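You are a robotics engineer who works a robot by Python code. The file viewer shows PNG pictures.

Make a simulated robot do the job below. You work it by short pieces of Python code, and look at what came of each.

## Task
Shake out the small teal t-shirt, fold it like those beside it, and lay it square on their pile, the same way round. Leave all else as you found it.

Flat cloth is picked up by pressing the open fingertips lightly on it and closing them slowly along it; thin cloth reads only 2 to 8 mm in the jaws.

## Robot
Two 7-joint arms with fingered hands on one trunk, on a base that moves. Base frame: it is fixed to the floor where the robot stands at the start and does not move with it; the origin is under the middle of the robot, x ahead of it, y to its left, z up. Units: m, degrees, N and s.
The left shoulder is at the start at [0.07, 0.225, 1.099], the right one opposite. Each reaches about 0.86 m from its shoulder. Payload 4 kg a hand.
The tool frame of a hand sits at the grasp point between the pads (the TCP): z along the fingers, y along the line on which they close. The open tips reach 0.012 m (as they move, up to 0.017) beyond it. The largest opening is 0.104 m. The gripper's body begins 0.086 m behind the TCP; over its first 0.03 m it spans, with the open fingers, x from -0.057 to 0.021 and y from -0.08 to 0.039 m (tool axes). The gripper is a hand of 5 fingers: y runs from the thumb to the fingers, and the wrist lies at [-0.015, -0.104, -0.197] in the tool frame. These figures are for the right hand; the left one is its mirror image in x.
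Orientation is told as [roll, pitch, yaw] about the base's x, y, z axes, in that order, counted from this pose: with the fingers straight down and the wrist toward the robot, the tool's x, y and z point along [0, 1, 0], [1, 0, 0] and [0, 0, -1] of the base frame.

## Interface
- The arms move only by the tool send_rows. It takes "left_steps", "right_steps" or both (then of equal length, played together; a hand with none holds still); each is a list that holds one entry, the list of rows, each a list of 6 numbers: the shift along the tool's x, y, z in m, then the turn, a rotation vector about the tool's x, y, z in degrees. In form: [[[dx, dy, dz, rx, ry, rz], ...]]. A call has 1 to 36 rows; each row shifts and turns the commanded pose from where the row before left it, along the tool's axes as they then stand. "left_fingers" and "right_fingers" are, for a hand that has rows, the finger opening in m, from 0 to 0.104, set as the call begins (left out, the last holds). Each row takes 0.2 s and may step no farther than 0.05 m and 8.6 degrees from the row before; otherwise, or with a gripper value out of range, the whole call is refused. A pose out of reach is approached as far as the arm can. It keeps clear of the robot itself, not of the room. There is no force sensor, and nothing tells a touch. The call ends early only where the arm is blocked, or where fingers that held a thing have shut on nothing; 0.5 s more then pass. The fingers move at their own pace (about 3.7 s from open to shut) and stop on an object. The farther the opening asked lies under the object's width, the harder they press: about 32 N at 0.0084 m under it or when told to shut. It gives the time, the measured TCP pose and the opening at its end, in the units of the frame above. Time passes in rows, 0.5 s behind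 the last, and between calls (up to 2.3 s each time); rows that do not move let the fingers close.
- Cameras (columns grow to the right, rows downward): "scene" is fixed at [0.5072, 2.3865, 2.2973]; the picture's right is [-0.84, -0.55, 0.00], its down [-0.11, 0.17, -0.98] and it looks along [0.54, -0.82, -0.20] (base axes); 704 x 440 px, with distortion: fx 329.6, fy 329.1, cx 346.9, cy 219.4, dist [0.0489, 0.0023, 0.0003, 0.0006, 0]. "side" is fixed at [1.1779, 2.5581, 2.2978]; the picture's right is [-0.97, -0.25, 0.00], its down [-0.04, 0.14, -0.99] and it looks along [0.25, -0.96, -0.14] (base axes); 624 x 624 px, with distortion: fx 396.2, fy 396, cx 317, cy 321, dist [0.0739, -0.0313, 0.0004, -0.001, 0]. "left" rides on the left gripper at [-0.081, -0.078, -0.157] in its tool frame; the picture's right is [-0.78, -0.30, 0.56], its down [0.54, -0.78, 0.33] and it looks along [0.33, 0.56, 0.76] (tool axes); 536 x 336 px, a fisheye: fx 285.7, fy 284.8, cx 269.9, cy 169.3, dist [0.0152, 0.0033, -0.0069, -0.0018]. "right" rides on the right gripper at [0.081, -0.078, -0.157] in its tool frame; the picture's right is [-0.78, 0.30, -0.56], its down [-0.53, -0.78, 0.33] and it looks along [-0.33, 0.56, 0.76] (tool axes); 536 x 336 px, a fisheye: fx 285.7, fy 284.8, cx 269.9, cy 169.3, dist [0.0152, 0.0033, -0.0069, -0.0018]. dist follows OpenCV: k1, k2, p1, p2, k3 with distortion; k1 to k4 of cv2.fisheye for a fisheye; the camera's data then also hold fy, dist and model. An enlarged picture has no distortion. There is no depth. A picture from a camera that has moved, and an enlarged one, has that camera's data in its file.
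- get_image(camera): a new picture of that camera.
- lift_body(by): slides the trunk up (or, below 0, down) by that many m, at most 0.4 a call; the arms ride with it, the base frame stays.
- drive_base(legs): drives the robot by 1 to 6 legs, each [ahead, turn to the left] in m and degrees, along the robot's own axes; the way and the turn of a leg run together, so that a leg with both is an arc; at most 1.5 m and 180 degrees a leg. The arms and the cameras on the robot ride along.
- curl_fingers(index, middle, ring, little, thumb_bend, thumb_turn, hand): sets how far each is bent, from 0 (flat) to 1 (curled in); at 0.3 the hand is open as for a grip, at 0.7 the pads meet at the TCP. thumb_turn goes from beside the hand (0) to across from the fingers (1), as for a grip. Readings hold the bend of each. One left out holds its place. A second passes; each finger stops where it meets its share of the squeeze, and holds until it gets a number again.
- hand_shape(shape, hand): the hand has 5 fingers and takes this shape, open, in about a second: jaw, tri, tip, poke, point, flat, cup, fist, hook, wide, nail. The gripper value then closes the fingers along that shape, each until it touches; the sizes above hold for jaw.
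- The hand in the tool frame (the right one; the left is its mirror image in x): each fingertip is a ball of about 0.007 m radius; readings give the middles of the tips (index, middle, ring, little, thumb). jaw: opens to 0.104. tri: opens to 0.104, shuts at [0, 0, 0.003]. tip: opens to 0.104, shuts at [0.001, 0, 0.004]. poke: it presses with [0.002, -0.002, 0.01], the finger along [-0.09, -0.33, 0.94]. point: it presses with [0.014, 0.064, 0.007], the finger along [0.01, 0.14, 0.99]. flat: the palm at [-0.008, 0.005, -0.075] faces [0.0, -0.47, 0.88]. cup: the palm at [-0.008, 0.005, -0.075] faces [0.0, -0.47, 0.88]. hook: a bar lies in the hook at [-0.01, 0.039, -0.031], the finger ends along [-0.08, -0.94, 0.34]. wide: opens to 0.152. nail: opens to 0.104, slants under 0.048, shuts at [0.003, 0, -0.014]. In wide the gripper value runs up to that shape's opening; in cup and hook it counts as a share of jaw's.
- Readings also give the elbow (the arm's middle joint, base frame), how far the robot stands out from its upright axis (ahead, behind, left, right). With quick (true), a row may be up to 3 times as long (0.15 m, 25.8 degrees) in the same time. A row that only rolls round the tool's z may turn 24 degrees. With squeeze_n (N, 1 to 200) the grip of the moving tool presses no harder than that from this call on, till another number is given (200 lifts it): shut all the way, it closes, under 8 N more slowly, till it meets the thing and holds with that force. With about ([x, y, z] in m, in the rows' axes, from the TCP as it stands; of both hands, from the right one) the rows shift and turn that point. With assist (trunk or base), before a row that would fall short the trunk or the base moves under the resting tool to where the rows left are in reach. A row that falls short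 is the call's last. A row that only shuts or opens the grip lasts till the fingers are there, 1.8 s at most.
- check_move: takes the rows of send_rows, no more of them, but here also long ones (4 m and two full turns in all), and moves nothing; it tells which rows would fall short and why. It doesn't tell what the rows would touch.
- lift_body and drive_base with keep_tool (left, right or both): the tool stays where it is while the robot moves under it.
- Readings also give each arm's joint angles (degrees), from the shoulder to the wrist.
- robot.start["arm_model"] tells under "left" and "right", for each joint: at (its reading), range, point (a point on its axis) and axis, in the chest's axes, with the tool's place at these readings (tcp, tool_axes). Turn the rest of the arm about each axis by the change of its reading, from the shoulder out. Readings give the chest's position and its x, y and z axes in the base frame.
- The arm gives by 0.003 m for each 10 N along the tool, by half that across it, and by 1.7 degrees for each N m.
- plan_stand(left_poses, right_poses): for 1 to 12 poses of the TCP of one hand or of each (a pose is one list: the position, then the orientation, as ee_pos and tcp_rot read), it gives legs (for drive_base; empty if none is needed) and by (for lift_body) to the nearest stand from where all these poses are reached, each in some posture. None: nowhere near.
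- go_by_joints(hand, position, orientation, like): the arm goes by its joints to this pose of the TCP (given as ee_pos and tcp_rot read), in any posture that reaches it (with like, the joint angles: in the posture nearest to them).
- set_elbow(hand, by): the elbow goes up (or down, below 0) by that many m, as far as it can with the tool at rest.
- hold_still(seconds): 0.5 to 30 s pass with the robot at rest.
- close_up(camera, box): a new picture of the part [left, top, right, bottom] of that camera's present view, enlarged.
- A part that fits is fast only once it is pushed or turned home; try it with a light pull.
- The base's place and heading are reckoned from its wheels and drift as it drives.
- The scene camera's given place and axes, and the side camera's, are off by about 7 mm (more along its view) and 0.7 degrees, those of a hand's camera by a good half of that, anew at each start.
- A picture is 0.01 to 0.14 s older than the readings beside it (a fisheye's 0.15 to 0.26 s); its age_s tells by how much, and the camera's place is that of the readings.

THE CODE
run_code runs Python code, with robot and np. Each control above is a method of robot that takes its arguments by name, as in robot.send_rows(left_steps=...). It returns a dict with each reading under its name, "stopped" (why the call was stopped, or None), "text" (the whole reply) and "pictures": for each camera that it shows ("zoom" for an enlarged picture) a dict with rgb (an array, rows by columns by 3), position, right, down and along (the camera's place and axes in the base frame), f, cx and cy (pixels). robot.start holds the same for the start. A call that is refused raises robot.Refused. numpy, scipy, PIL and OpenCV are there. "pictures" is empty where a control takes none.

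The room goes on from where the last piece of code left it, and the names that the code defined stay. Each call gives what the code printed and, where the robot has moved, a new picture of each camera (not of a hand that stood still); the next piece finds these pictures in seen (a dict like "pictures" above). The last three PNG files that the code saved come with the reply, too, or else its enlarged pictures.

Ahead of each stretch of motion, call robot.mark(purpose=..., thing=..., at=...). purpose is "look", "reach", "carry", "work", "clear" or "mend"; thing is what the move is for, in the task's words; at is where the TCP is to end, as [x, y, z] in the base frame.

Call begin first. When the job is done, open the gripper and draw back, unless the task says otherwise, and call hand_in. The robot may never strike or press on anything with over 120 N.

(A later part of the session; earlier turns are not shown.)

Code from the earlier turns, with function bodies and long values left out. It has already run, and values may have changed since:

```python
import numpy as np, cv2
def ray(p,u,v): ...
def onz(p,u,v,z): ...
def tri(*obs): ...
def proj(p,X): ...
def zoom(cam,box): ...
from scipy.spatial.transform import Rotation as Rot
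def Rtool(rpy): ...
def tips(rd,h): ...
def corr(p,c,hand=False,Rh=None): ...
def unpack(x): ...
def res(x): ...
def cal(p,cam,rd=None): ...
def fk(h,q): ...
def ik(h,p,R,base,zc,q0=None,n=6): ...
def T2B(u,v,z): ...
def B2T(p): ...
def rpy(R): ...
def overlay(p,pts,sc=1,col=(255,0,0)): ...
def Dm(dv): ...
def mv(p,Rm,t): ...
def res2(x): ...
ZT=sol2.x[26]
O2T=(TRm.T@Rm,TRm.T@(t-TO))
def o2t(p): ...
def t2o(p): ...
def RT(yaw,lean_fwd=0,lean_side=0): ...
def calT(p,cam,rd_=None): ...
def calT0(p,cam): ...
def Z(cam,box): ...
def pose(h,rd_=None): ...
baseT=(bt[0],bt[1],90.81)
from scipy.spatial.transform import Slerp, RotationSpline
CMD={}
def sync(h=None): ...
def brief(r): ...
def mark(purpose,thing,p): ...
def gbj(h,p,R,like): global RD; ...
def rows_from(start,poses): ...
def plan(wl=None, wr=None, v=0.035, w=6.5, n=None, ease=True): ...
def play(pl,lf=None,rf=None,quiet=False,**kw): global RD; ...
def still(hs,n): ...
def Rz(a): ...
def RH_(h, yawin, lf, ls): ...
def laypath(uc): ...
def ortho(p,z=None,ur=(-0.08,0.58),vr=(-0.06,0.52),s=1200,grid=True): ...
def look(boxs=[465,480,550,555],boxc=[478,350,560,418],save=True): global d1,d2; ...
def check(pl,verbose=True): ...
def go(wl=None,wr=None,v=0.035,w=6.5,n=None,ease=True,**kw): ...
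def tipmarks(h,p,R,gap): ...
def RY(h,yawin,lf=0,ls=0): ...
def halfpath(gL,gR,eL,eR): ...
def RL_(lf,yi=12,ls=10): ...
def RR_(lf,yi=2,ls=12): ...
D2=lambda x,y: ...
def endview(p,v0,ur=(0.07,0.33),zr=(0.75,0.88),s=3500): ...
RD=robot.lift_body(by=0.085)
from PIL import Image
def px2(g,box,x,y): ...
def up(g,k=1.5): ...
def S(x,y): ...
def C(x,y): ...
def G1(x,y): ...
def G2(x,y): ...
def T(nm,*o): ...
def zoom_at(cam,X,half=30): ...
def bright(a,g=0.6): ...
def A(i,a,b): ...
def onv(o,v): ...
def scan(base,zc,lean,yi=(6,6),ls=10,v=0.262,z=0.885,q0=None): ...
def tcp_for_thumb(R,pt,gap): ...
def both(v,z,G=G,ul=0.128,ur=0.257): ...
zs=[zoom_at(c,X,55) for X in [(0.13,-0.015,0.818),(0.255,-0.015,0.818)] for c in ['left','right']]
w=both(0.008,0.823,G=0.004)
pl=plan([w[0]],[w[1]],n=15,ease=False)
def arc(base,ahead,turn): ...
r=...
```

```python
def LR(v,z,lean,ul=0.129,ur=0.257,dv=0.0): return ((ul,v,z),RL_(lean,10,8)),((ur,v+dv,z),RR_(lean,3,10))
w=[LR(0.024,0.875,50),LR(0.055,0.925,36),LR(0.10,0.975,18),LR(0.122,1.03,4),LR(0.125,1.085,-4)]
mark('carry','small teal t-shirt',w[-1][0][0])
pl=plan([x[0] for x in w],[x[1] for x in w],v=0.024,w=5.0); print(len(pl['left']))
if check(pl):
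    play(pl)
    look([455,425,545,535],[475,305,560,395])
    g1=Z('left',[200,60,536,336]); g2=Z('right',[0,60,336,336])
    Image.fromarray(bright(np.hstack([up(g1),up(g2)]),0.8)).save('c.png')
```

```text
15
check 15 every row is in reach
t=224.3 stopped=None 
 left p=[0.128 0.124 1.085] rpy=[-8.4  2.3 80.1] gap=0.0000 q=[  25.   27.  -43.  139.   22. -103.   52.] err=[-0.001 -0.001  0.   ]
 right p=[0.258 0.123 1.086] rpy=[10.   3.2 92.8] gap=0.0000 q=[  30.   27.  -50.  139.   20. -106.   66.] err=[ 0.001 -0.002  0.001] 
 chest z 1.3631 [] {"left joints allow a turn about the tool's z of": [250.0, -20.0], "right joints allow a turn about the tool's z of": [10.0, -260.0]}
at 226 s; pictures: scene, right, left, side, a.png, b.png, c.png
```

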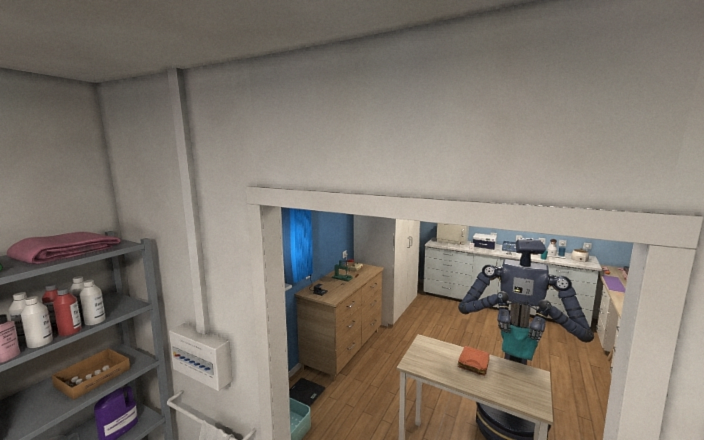

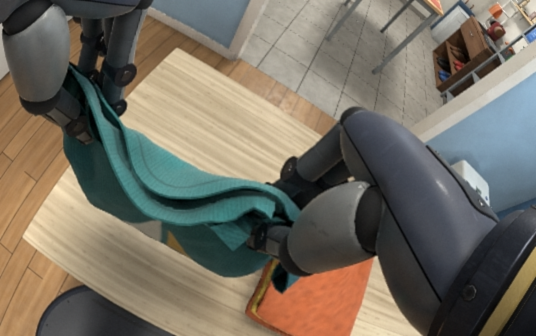

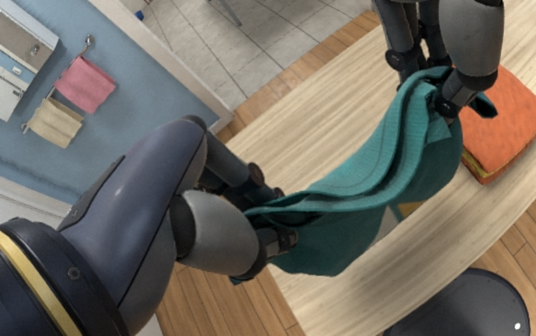

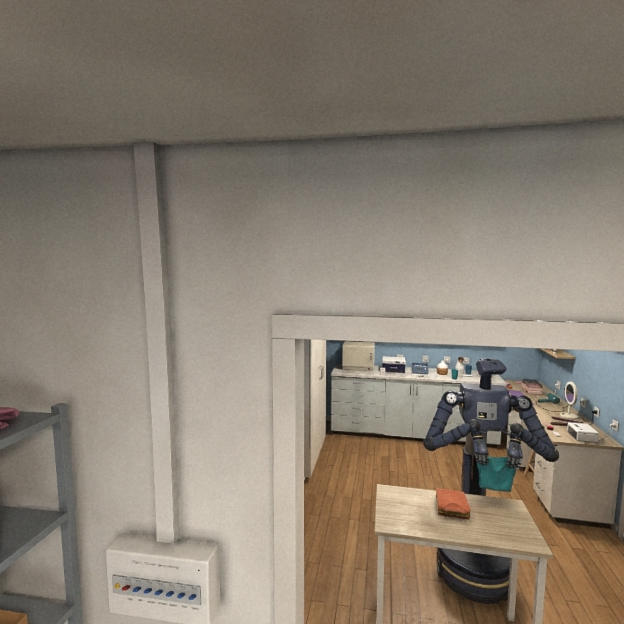

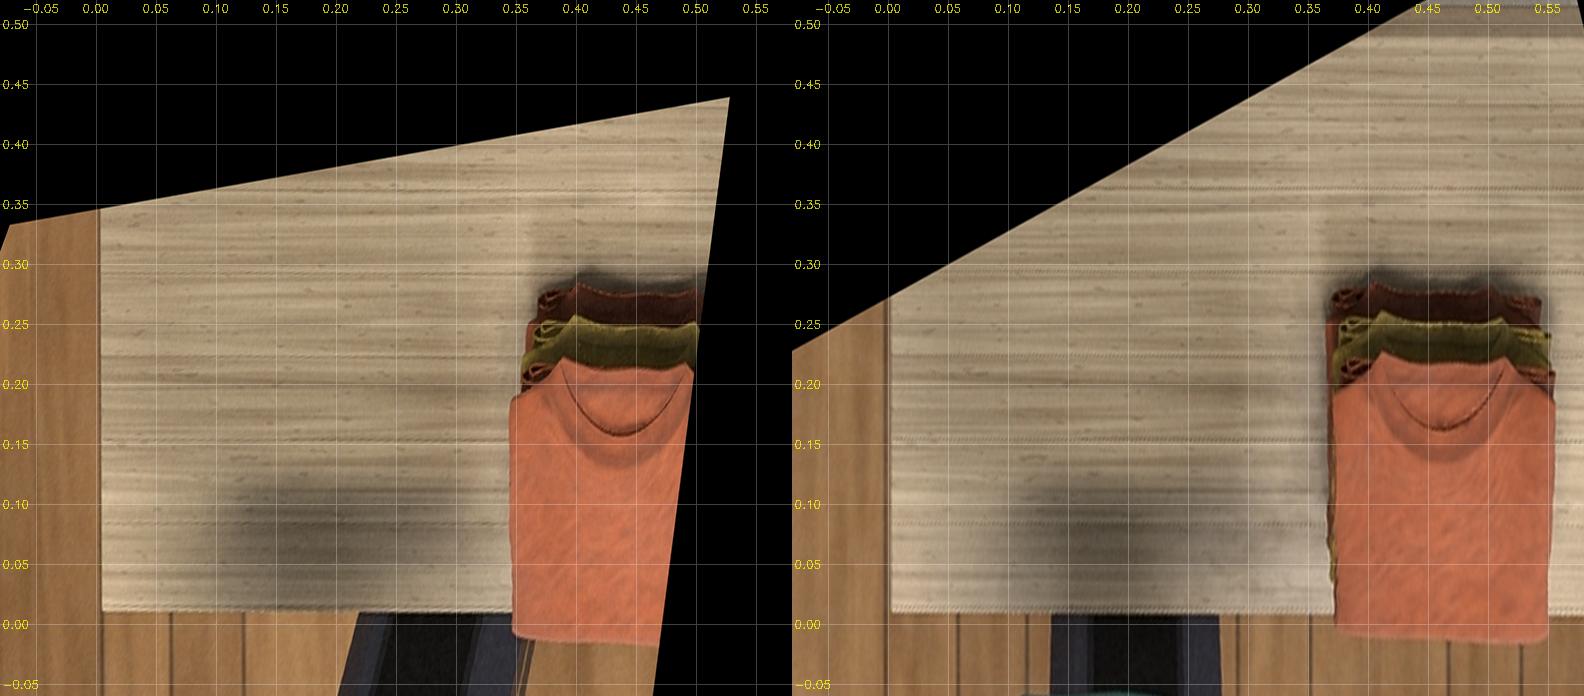

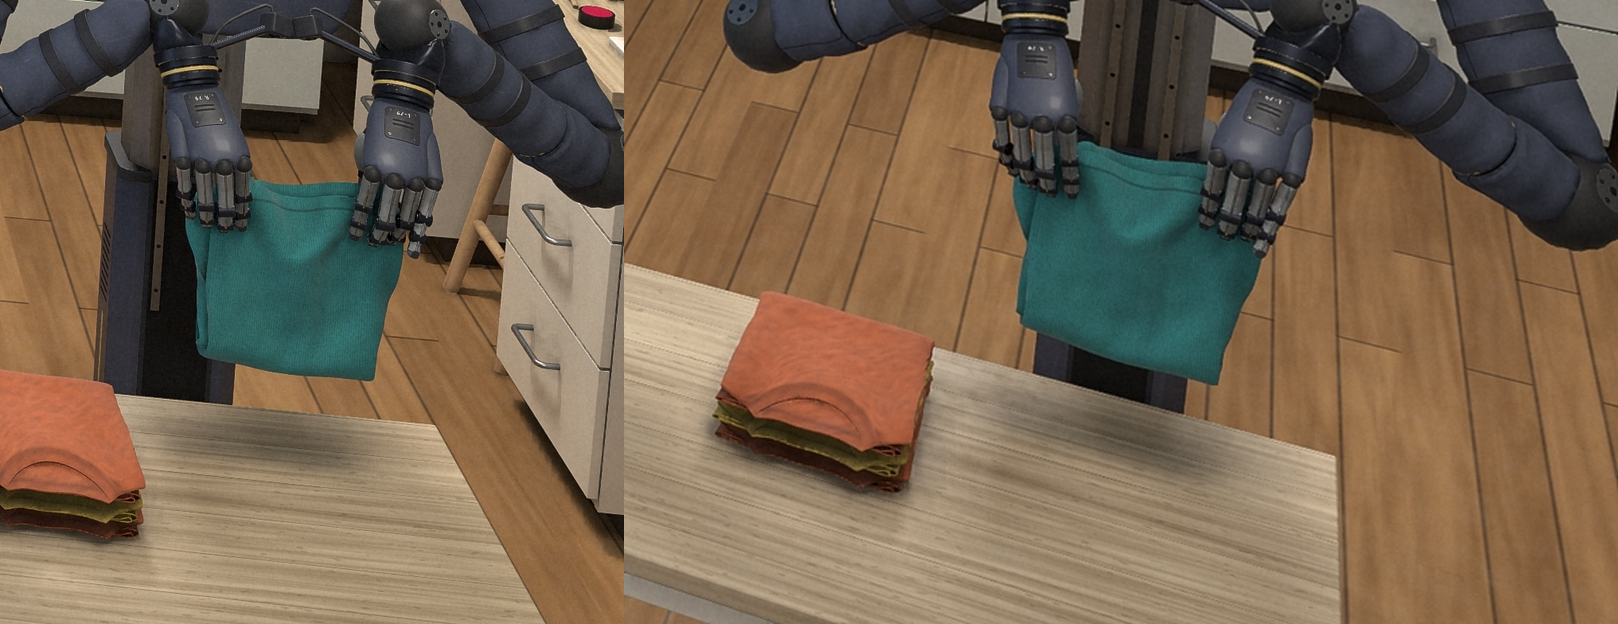

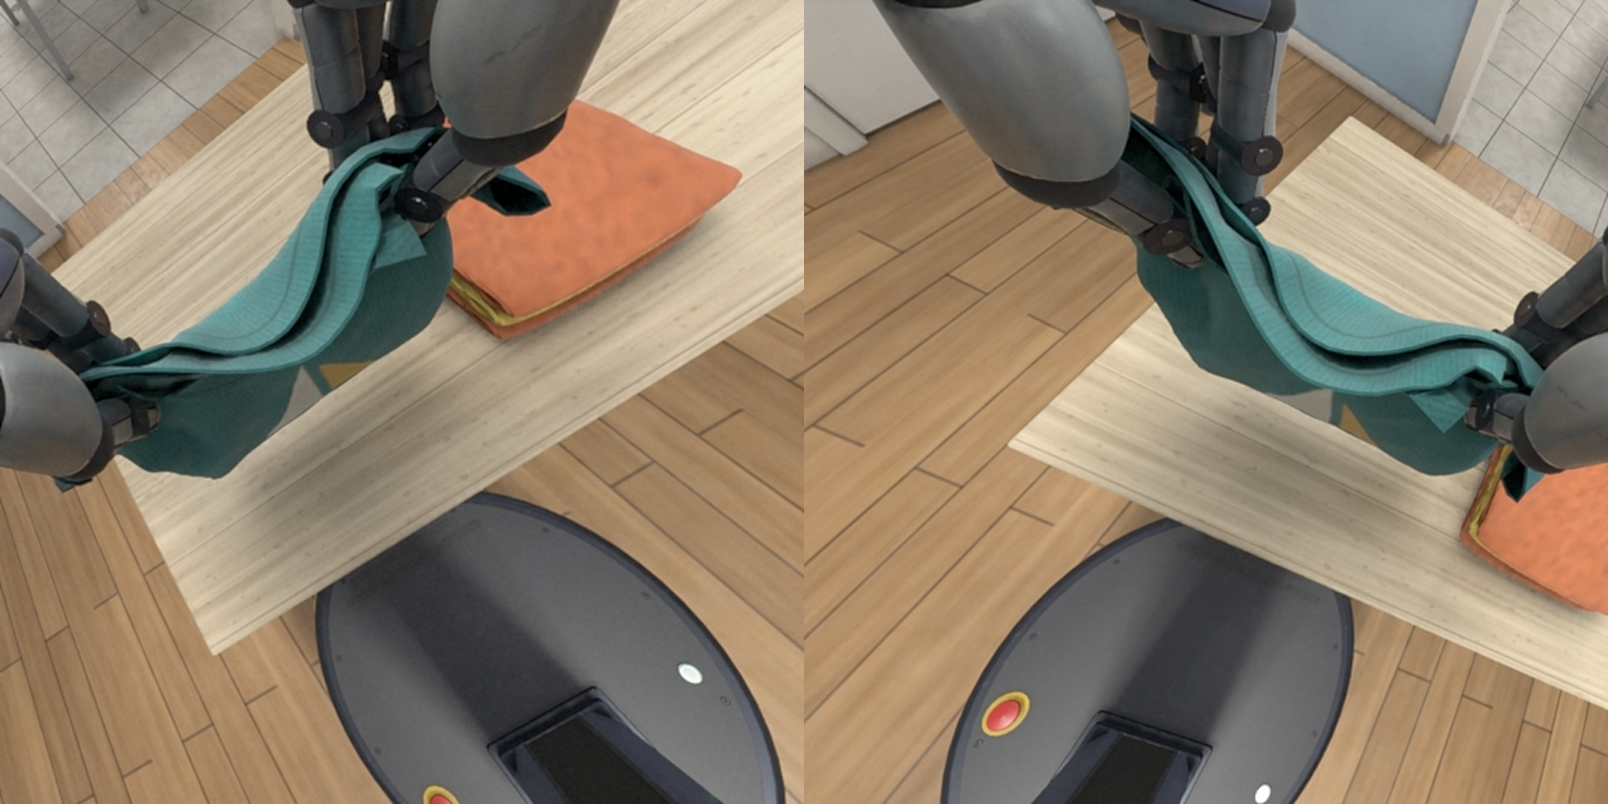

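```python
T('bot L',S(374,379),C(1218,384)); T('bot R',S(203,352),C(1024,326)); T('hem mid',S(300,185),C(1140,157))
T('pile neck L',S(112,502),C(872,450)); T('pile sh L',S(144,488),C(912,444)); T('pile fold L',S(112,384),C(934,343))
d1=Z('side',[425,470,485,530]); d2=Z('scene',[447,335,503,380])
Image.fromarray(np.hstack([d1['rgb'],cv2.resize(d2['rgb'],(994,624),interpolation=cv2.INTER_CUBIC)])).save('b.png'); print(d2['rgb'].shape)
PILE0=(d1,d2)
```

```text
bot L [0.113 0.143 0.927] 0.0003
bot R [0.282 0.131 0.93 ] 0.0026
hem mid [0.198 0.133 1.134] 0.0002
pile neck L [0.397 0.276 0.84 ] 0.0004
pile sh L [0.363 0.262 0.849] 0.0
pile fold L [0.365 0.088 0.858] 0.0019
(442, 704, 3)
at 228 s; pictures: b.png
```

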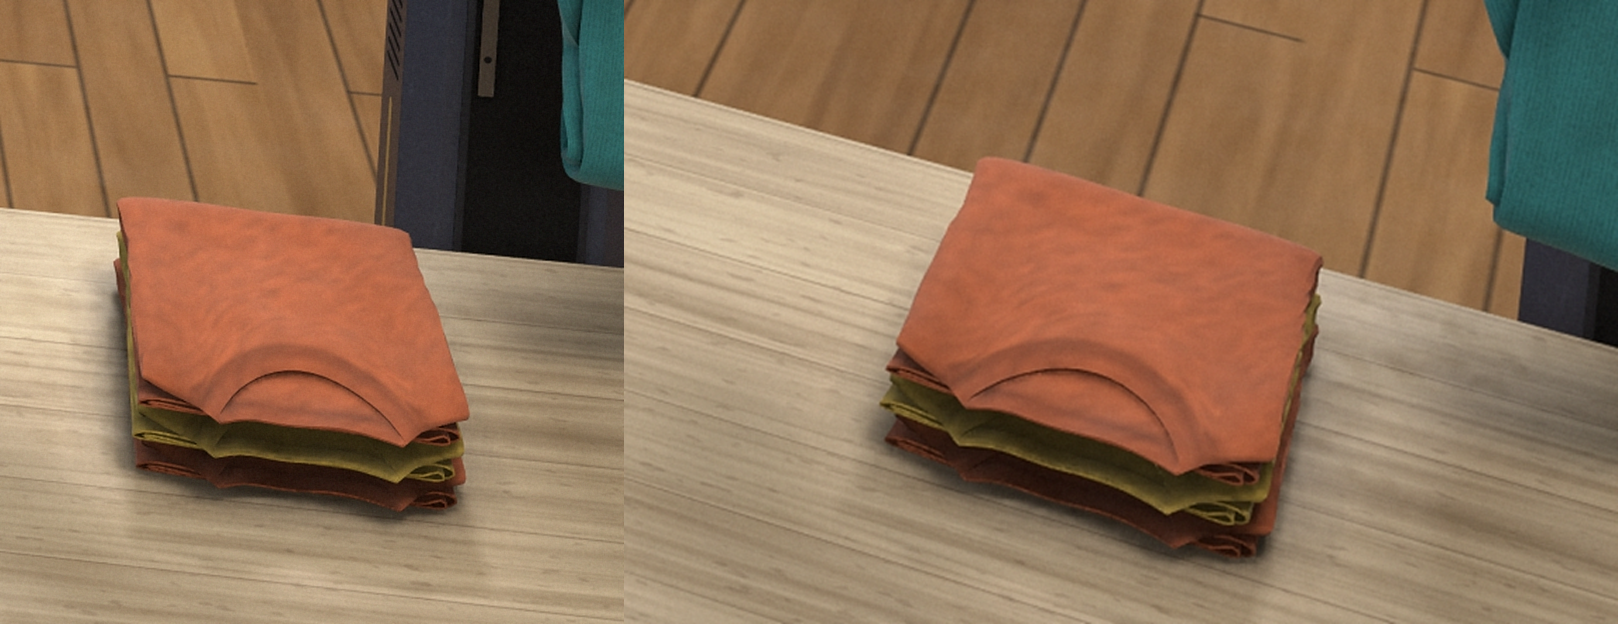

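```python
mark('carry','small teal t-shirt',[0.24,0.15,1.085])
RD=robot.drive_base(legs=[[0.025,-16]]); sync(); brief(RD)
print(RD['robot x, y, heading'])
def base_from_odo():
    x,y,h=RD['robot x, y, heading']; P=o2t([x,y,0]); return (P[0],P[1],h+np.degrees(np.arctan2(O2T[0][1,0],O2T[0][0,0])))
baseT=base_from_odo(); print(baseT)
g1=Z('left',[200,60,536,336]); g2=Z('right',[0,60,336,336])
TB=[(0,0,ZT),(0.911,0,ZT),(0.911,0.4795,ZT),(0,0.4795,ZT)]
def draw(pic,polys,k=1.5):
    a=up(pic,k).copy()
    for P,c in polys:
        P=np.array(P,float)
        for i in range(len(P)):
            L=np.linspace(P[i],P[(i+1)%len(P)],60)
            ok=(L-np.array(pic['position']))@np.array(pic['along'])>0.02
            q=(proj(pic,L[ok])*k)
            for x,y in q:
                if 0<=x<a.shape[1] and 0<=y<a.shape[0]: cv2.circle(a,(int(x),int(y)),1,c,-1)
    return a
PL=[(0.364,0.084,0.857),(0.535,0.079,0.857),(0.542,0.267,0.853),(0.363,0.272,0.853)]
Image.fromarray(np.hstack([draw(g,[(TB,(255,0,0)),(PL,(0,0,255))]) for g in (g1,g2)])).save('c.png')
```

```text
t=229.7 stopped=None 
 left p=[0.242 0.155 1.085] rpy=[-8.4  2.2 63.9] gap=0.0000 q=[  25.   27.  -43.  139.   22. -103.   52.] err=[0. 0. 0.]
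 right p=[0.367 0.118 1.086] rpy=[10.   3.2 76.5] gap=0.0000 q=[  30.   27.  -50.  139.   20. -106.   66.] err=[0. 0. 0.] 
 chest z 1.3631 [] {}
[0.7186, -0.3056, 80.1]
(np.float64(0.20689710977067038), np.float64(-0.235012224023223), np.float64(74.40902080872874))
at 230 s; pictures: scene, right, left, side, c.png
```

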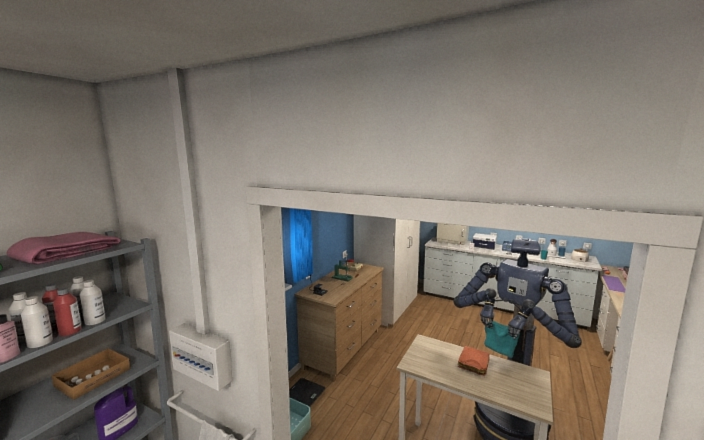

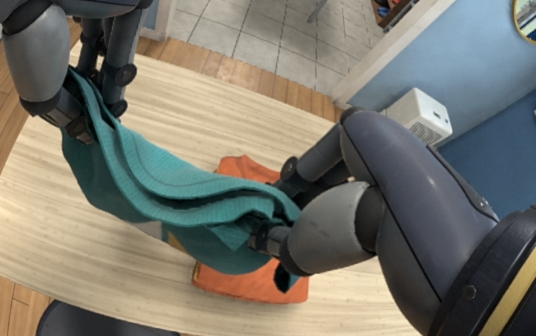

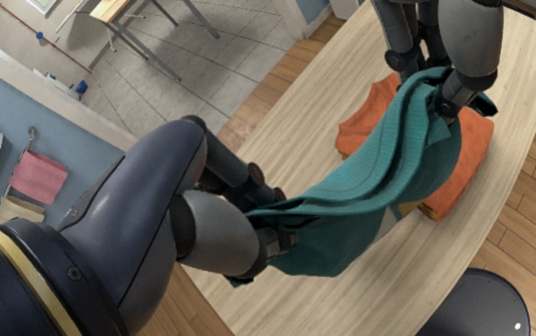

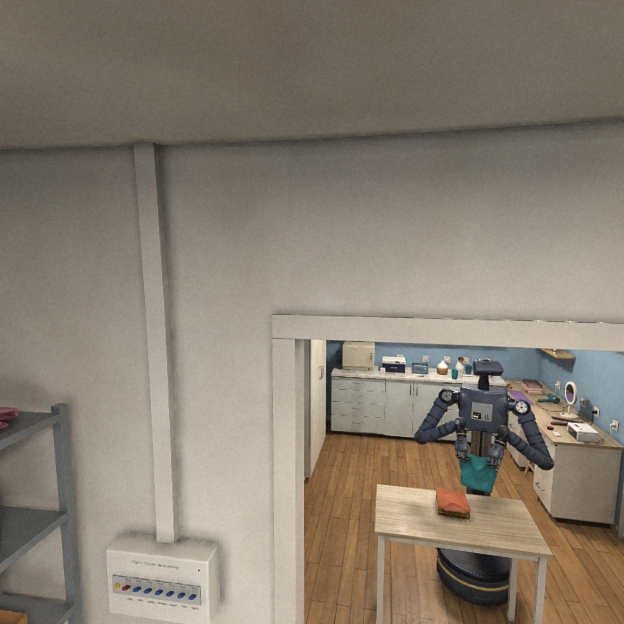

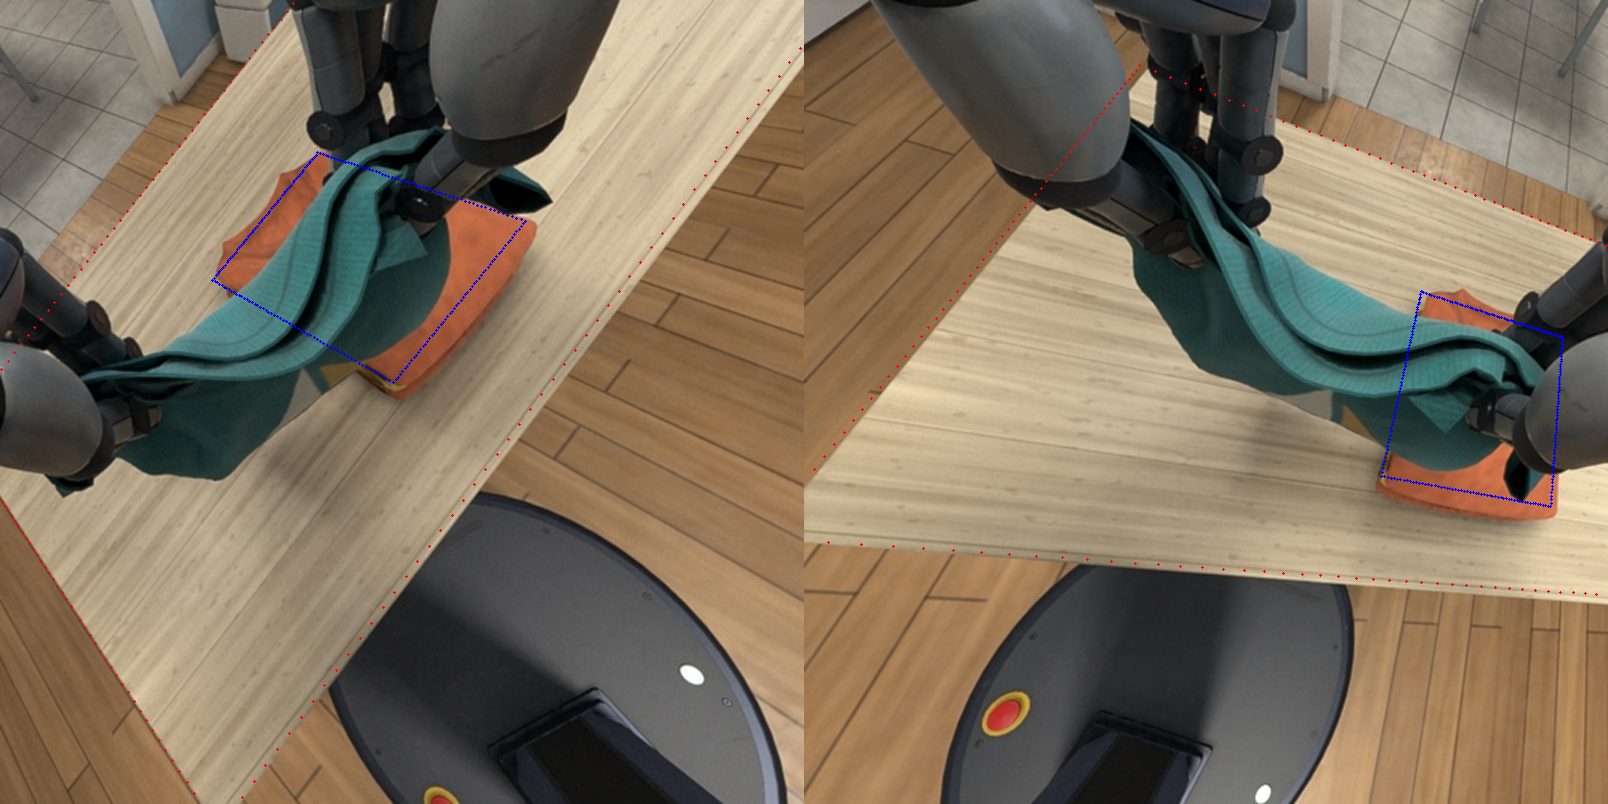

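```python
o1=ortho(g1,z=ZT,ur=(-0.05,0.65),vr=(-0.06,0.52),s=1100); o2=ortho(g2,z=ZT,ur=(-0.05,0.65),vr=(-0.06,0.52),s=1100)
Image.fromarray(np.hstack([o1,o2])).save('a.png')
o1=ortho(g1,z=0.85,ur=(0.3,0.62),vr=(0.02,0.34),s=2400); o2=ortho(g2,z=0.85,ur=(0.3,0.62),vr=(0.02,0.34),s=2400)
Image.fromarray(np.hstack([o1,o2])).save('b.png')
```

```text
at 230 s; pictures: a.png, b.png
```

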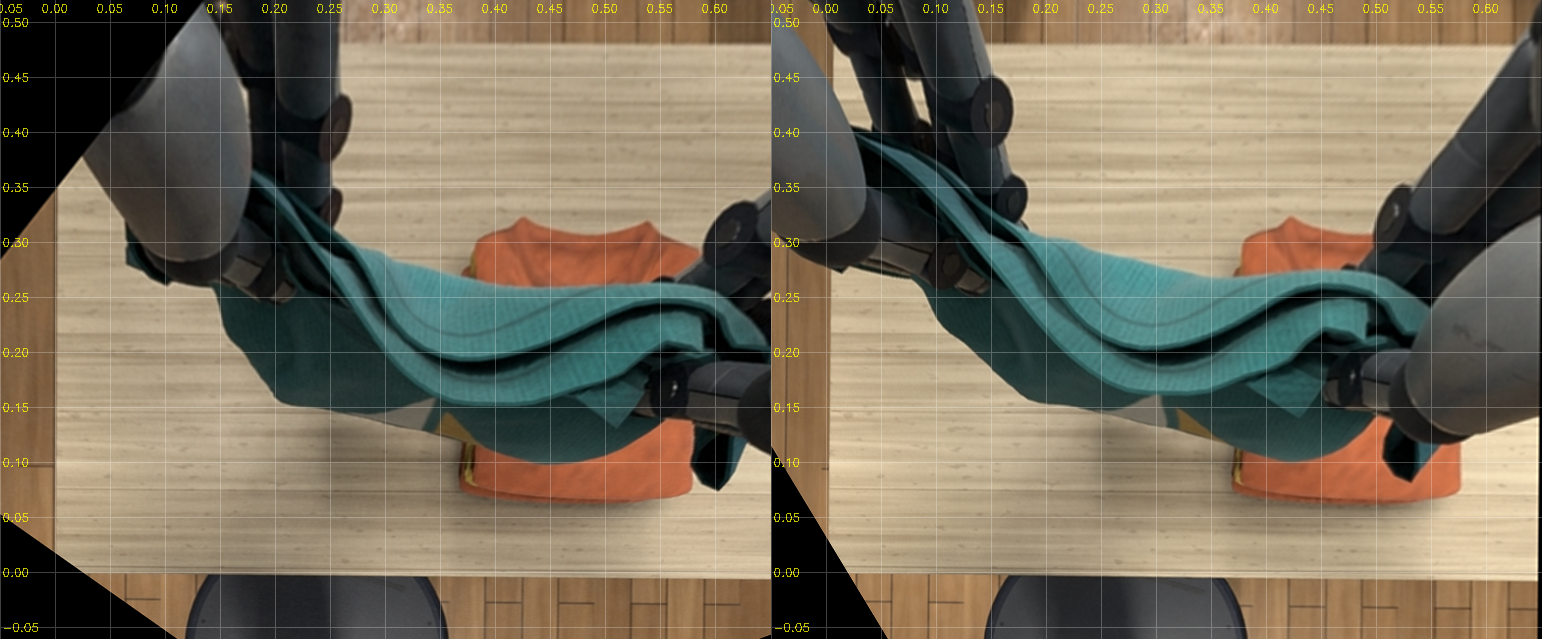

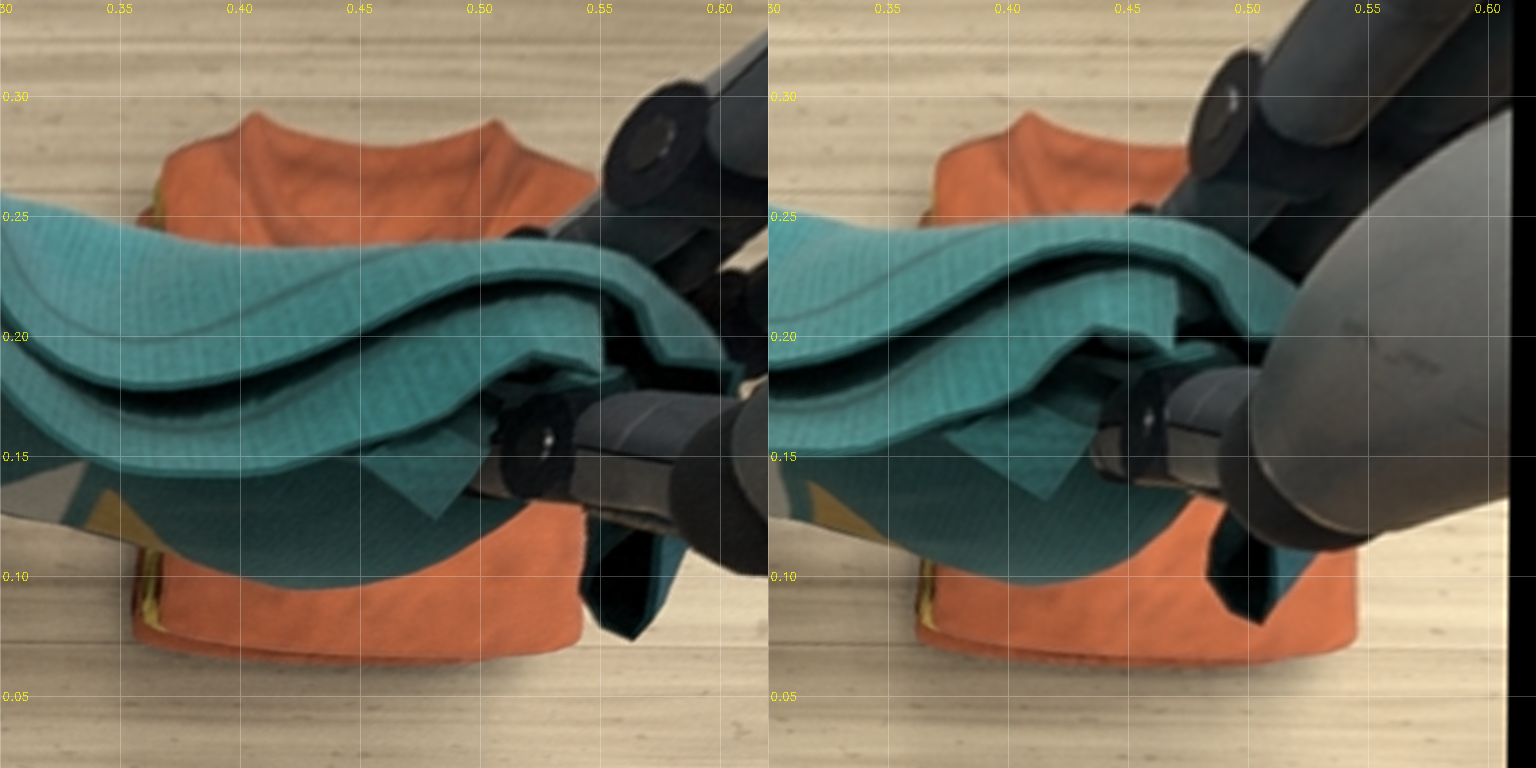

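```python
RZ=Rot.from_euler('z',-1.8,degrees=True).as_matrix()
def PP(v,z,lean,du=0.0,sp=0.0): 
    return ((0.3885+du-sp+0.031*(v-0.15),v+0.003,z),RZ@RL_(lean,10,8)),((0.5165+du+sp+0.031*(v-0.15),v-0.003,z),RZ@RR_(lean,3,10))
def mid(a,b,s):
    return tuple((np.array(x[0])*(1-s)+np.array(y[0])*s,Slerp([0,1],Rot.from_matrix([x[1],y[1]]))(s).as_matrix()) for x,y in zip(a,b))
for lean in (0,-10,-20):
  for z in (1.085,1.012):
    t=PP(0.058,z,lean)
    pl=plan([t[0]],[t[1]],v=0.03); print(lean,z,check(pl,False))
    for h,x in zip(('left','right'),t):
        q,e,m,el=ik(h,x[0],x[1],baseT,1.363,q0=RD[h+'_joint angles'],n=1); print('   ',h,round(e,2),round(m),np.round(q))
t=[PP(0.058,1.03,-8),PP(0.12,1.0,-20),PP(0.18,0.955,-35),PP(0.226,0.89,-50)]
pl=plan([x[0] for x in t],[x[1] for x in t],v=0.03); check(pl)
```

```text
check 8 right hand would fall short: row 4, 5, 6, 7 (row 4: joint 4 at its end (1 is at the shoulder); short by 0.018 m and 2.0 degrees; the last pose is in reach with the trunk moved by 0.05 m; with assist the robot looks for a place from which the rows are in reach)
0 1.085 False
    left 0.0 16 [  89.   -4. -107.  125.   47.  -99.  138.]
    right 0.27 0 [ -6.  68.  -9. 144.  50. -63.  42.]
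0 1.012 True
    left 0.0 12 [   9.   -3.  -65.  119.  -27. -103.   61.]
    right 0.0 6 [ -2.  72. -31. 138.  33. -49.  50.]
-10 1.085 True
    left 0.0 21 [  87.    3. -102.  123.   52.  -92.  131.]
    right 0.0 4 [  8.  60. -15. 140.  57. -81.  39.]
-10 1.012 True
    left 0.0 18 [  66.    6. -101.  118.   34.  -97.  121.]
    right 0.0 10 [  7.  66. -31. 134.  47. -64.  42.]
-20 1.085 True
    left 0.01 23 [ 80.   8. -95. 121.  57. -90. 122.]
    right 0.0 10 [ 25.  62. -29. 134.  66. -86.  42.]
-20 1.012 True
    left 0.0 18 [ 55.  10. -88. 116.  36. -97. 108.]
    right 0.0 15 [ 11.  56. -28. 129.  54. -81.  36.]
check 15 right hand would fall short: row 3 (row 3: joint 4 at its end (1 is at the shoulder); short by 0.037 m and 2.0 degrees; another posture of the arm reaches the last pose; with assist the robot looks for a place from which the rows are in reach)
at 234 s; pictures: scene, side
```

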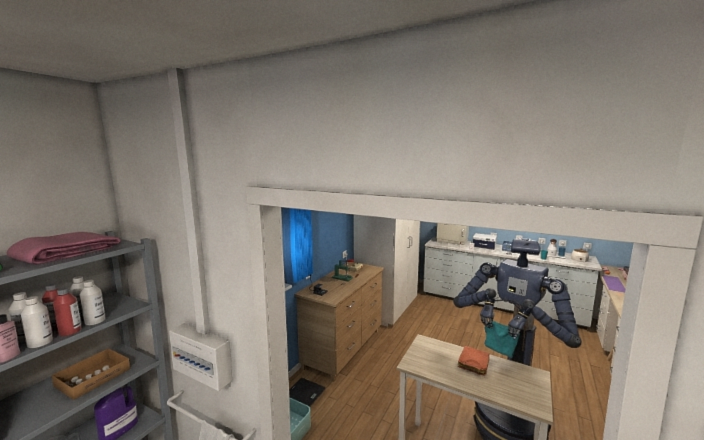

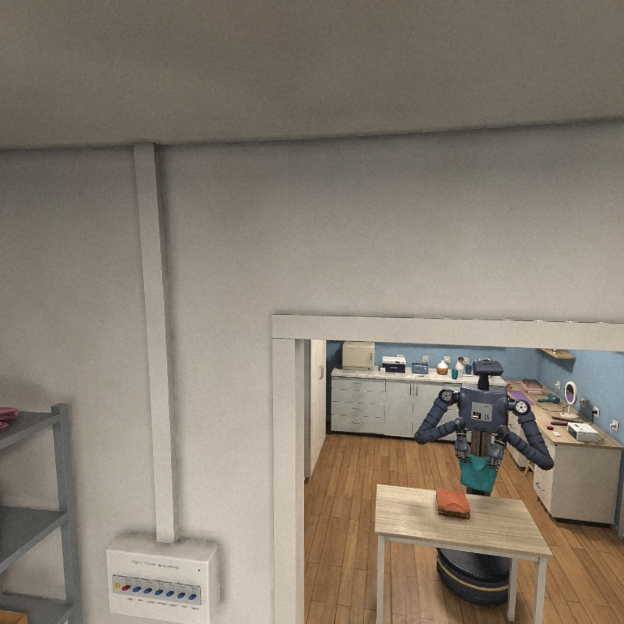

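```python
dz=0.07
t0=PP(0.068,1.085,-16)
pl0=plan([t0[0]],[t0[1]],v=0.022); print(check(pl0))
save=dict(CMD)
CMD['left'],CMD['right']=t0
t=[PP(0.125,0.997+dz,-26),PP(0.18,0.958+dz,-38),PP(0.226,0.89+dz,-52),PP(0.29,0.90+dz,-52)]
pl1=plan([x[0] for x in t],[x[1] for x in t],v=0.022)
CMD.update(save)
pl={h:pl0[h]+pl1[h] for h in pl0}; check(pl)
```

```text
check 10 every row is in reach
True
check 24 right hand would fall short: row 24 (row 24: the arm is stretched; short by 0.007 m and 0.0 degrees; the last pose is in reach with the trunk moved by -0.05 m; with assist the robot looks for a place from which the rows are in reach)
at 236 s; pictures: scene, side
```

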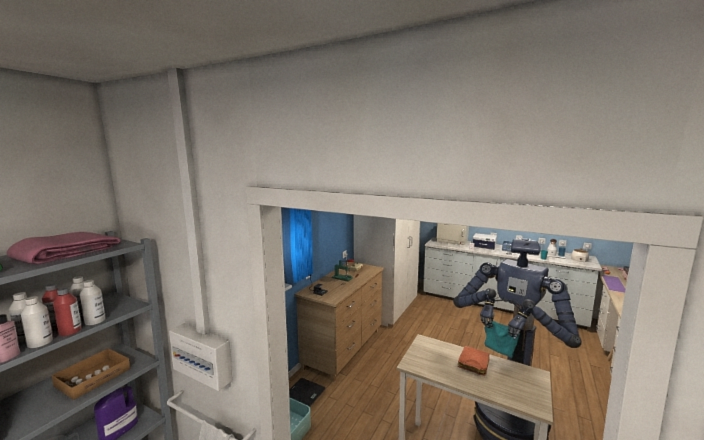

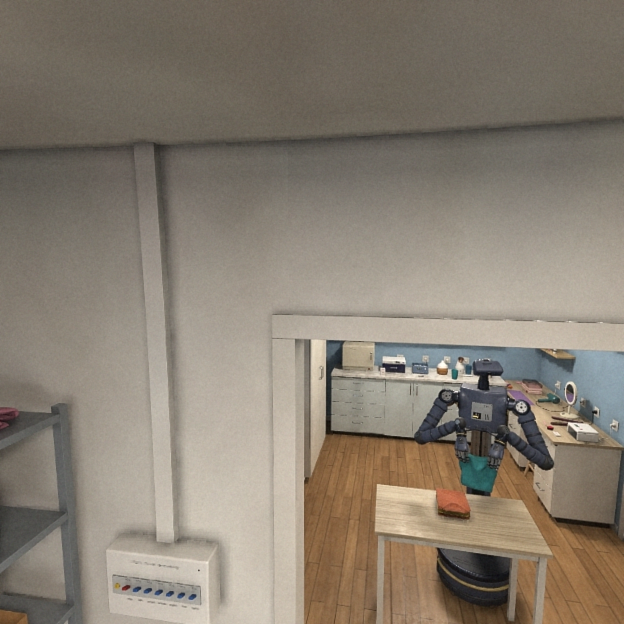

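```python
mark('carry','small teal t-shirt',t0[0][0])
play(pl0)
def lookp(bs=[415,445,495,530],bc=[440,315,520,380]):
    global d1,d2
    d1=Z('side',bs); d2=Z('scene',bc)
    Image.fromarray(np.hstack([d1['rgb'],cv2.resize(d2['rgb'],(994,624),interpolation=cv2.INTER_CUBIC)])).save('b.png')
lookp()
g1=Z('left',[200,60,536,336]); g2=Z('right',[0,60,336,336])
Image.fromarray(bright(np.hstack([up(g1),up(g2)]),0.8)).save('c.png')
```

```text
t=238.4 stopped=None 
 left p=[0.386 0.071 1.085] rpy=[-10.6  14.6  77.7] gap=0.0000 q=[  48.    4.  -71.  121.   30. -115.   95.] err=[-0. -0. -0.]
 right p=[0.515 0.065 1.085] rpy=[10.9 15.3 91.3] gap=0.0000 q=[ 18.  58. -22. 135.  62. -87.  39.] err=[ 0.001  0.    -0.   ] 
 chest z 1.3629 [] {"left joints allow a turn about the tool's z of": [270.0, -60.0], "right joints allow a turn about the tool's z of": [120.0, -220.0]}
at 239 s; pictures: scene, right, left, side, b.png, c.png
```

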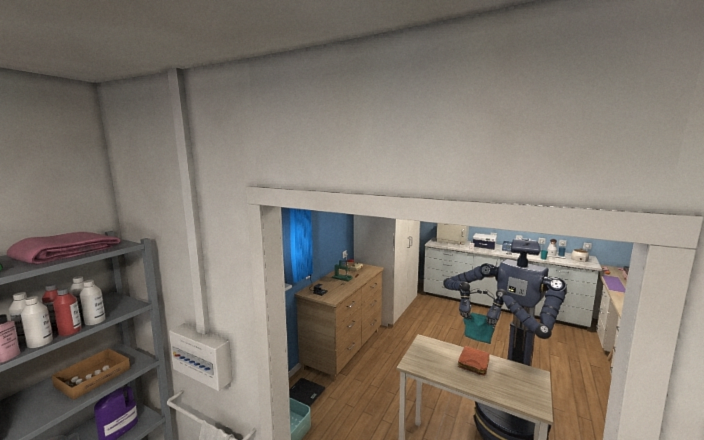

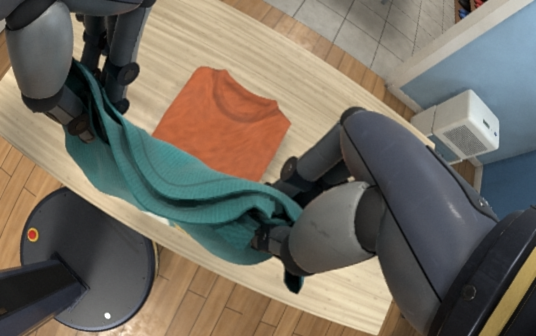

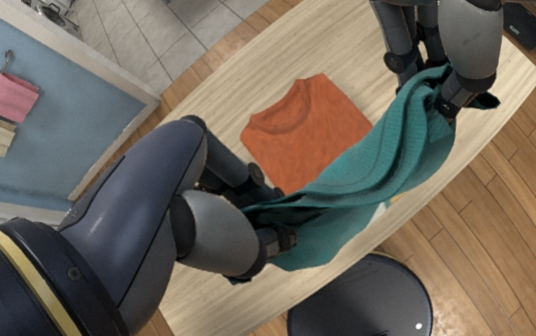

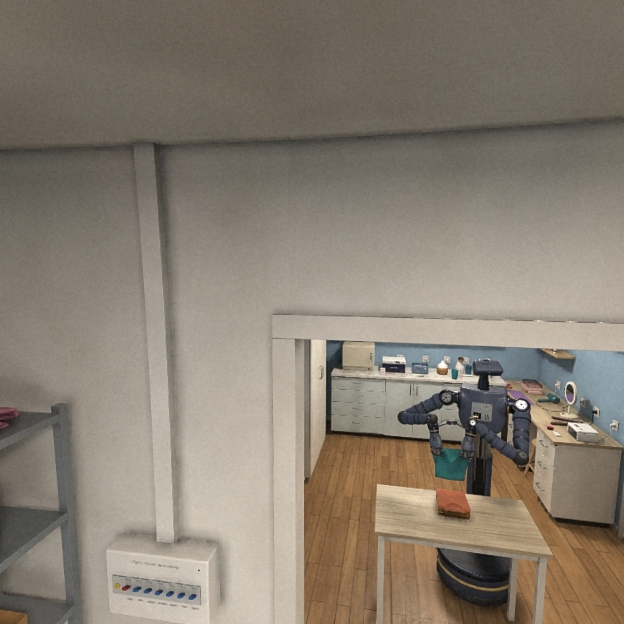

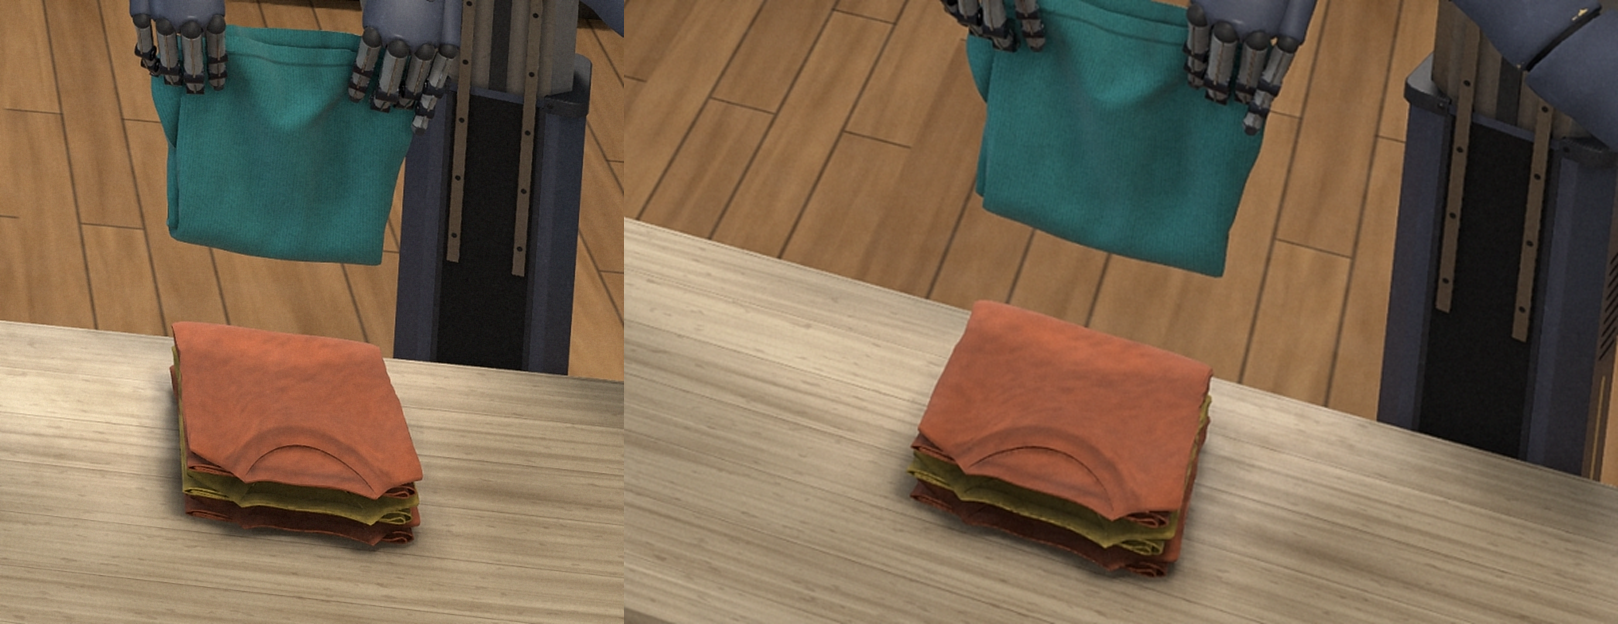

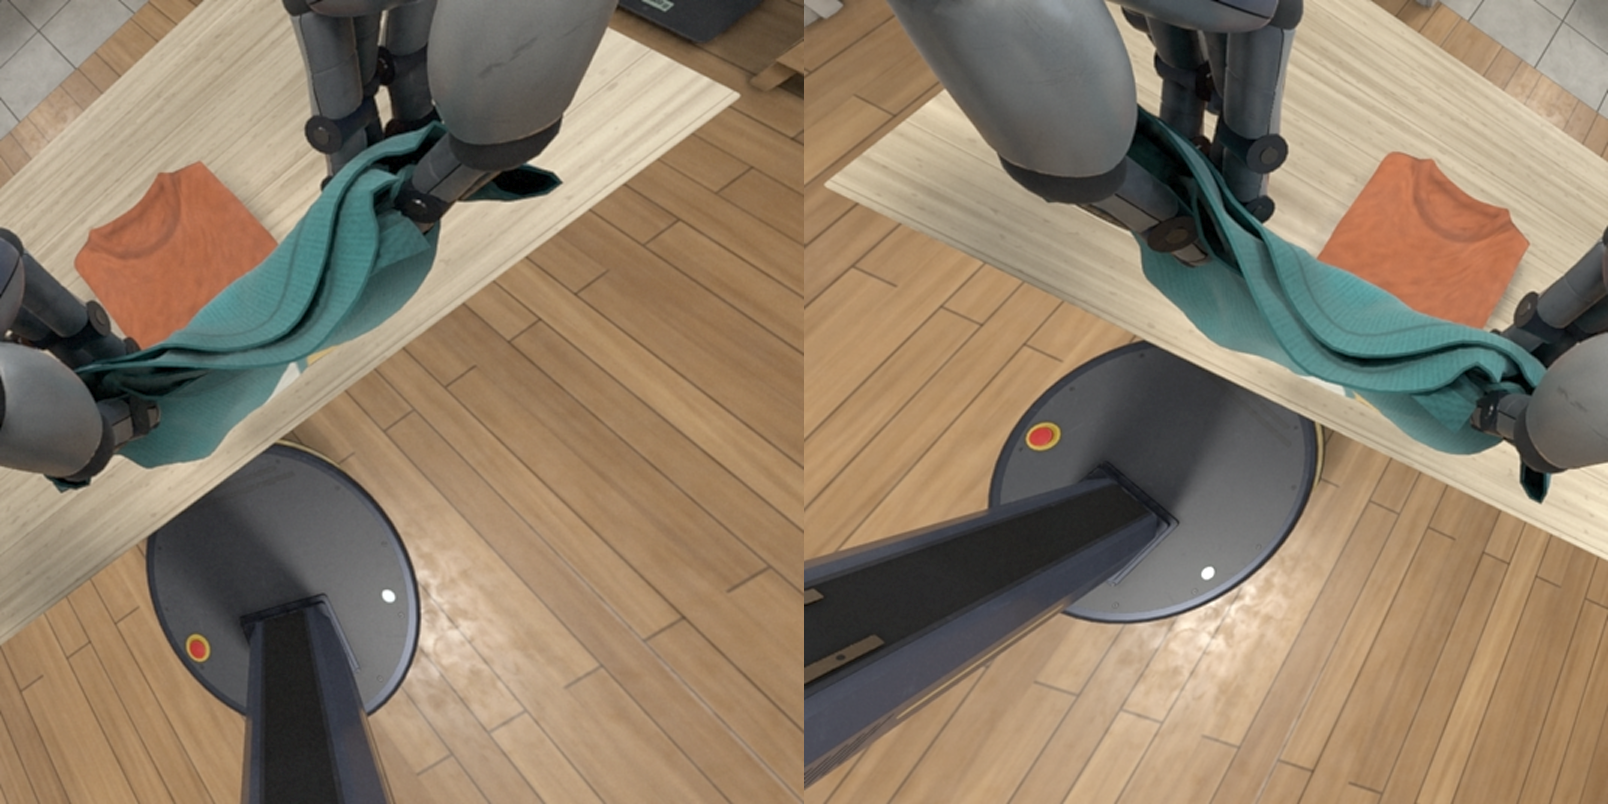

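```python
T('bot L',S(381,263),C(1223,275)); T('bot R',S(176,238),C(986,208))
T('pile fold L',S(378,346),C(1211,365)); T('pile fold R',S(174,324),C(977,301))
T('neck L',S(377,498),C(1112,519)); T('neck R',S(244,479),C(966,473))
for x in [(381,263),(280,258),(176,238)]:
    print([onv(S(*x),v) for v in (0.06,0.075)])
o1=ortho(g1,z=0.85,ur=(0.3,0.62),vr=(0.0,0.32),s=2400); o2=ortho(g2,z=0.85,ur=(0.3,0.62),vr=(0.0,0.32),s=2400)
Image.fromarray(np.hstack([o1,o2])).save('a.png')
```

```text
bot L [0.364 0.069 0.925] 0.0001
bot R [0.535 0.069 0.931] 0.0001
pile fold L [0.366 0.084 0.858] 0.0007
pile fold R [0.535 0.081 0.858] 0.0001
neck L [0.403 0.299 0.853] 0.0006
neck R [0.503 0.289 0.851] 0.0016
[array([0.363, 0.06 , 0.921]), array([0.366, 0.075, 0.929])]
[array([0.446, 0.06 , 0.917]), array([0.449, 0.075, 0.925])]
[array([0.534, 0.06 , 0.926]), array([0.536, 0.075, 0.935])]
at 239 s; pictures: a.png
```

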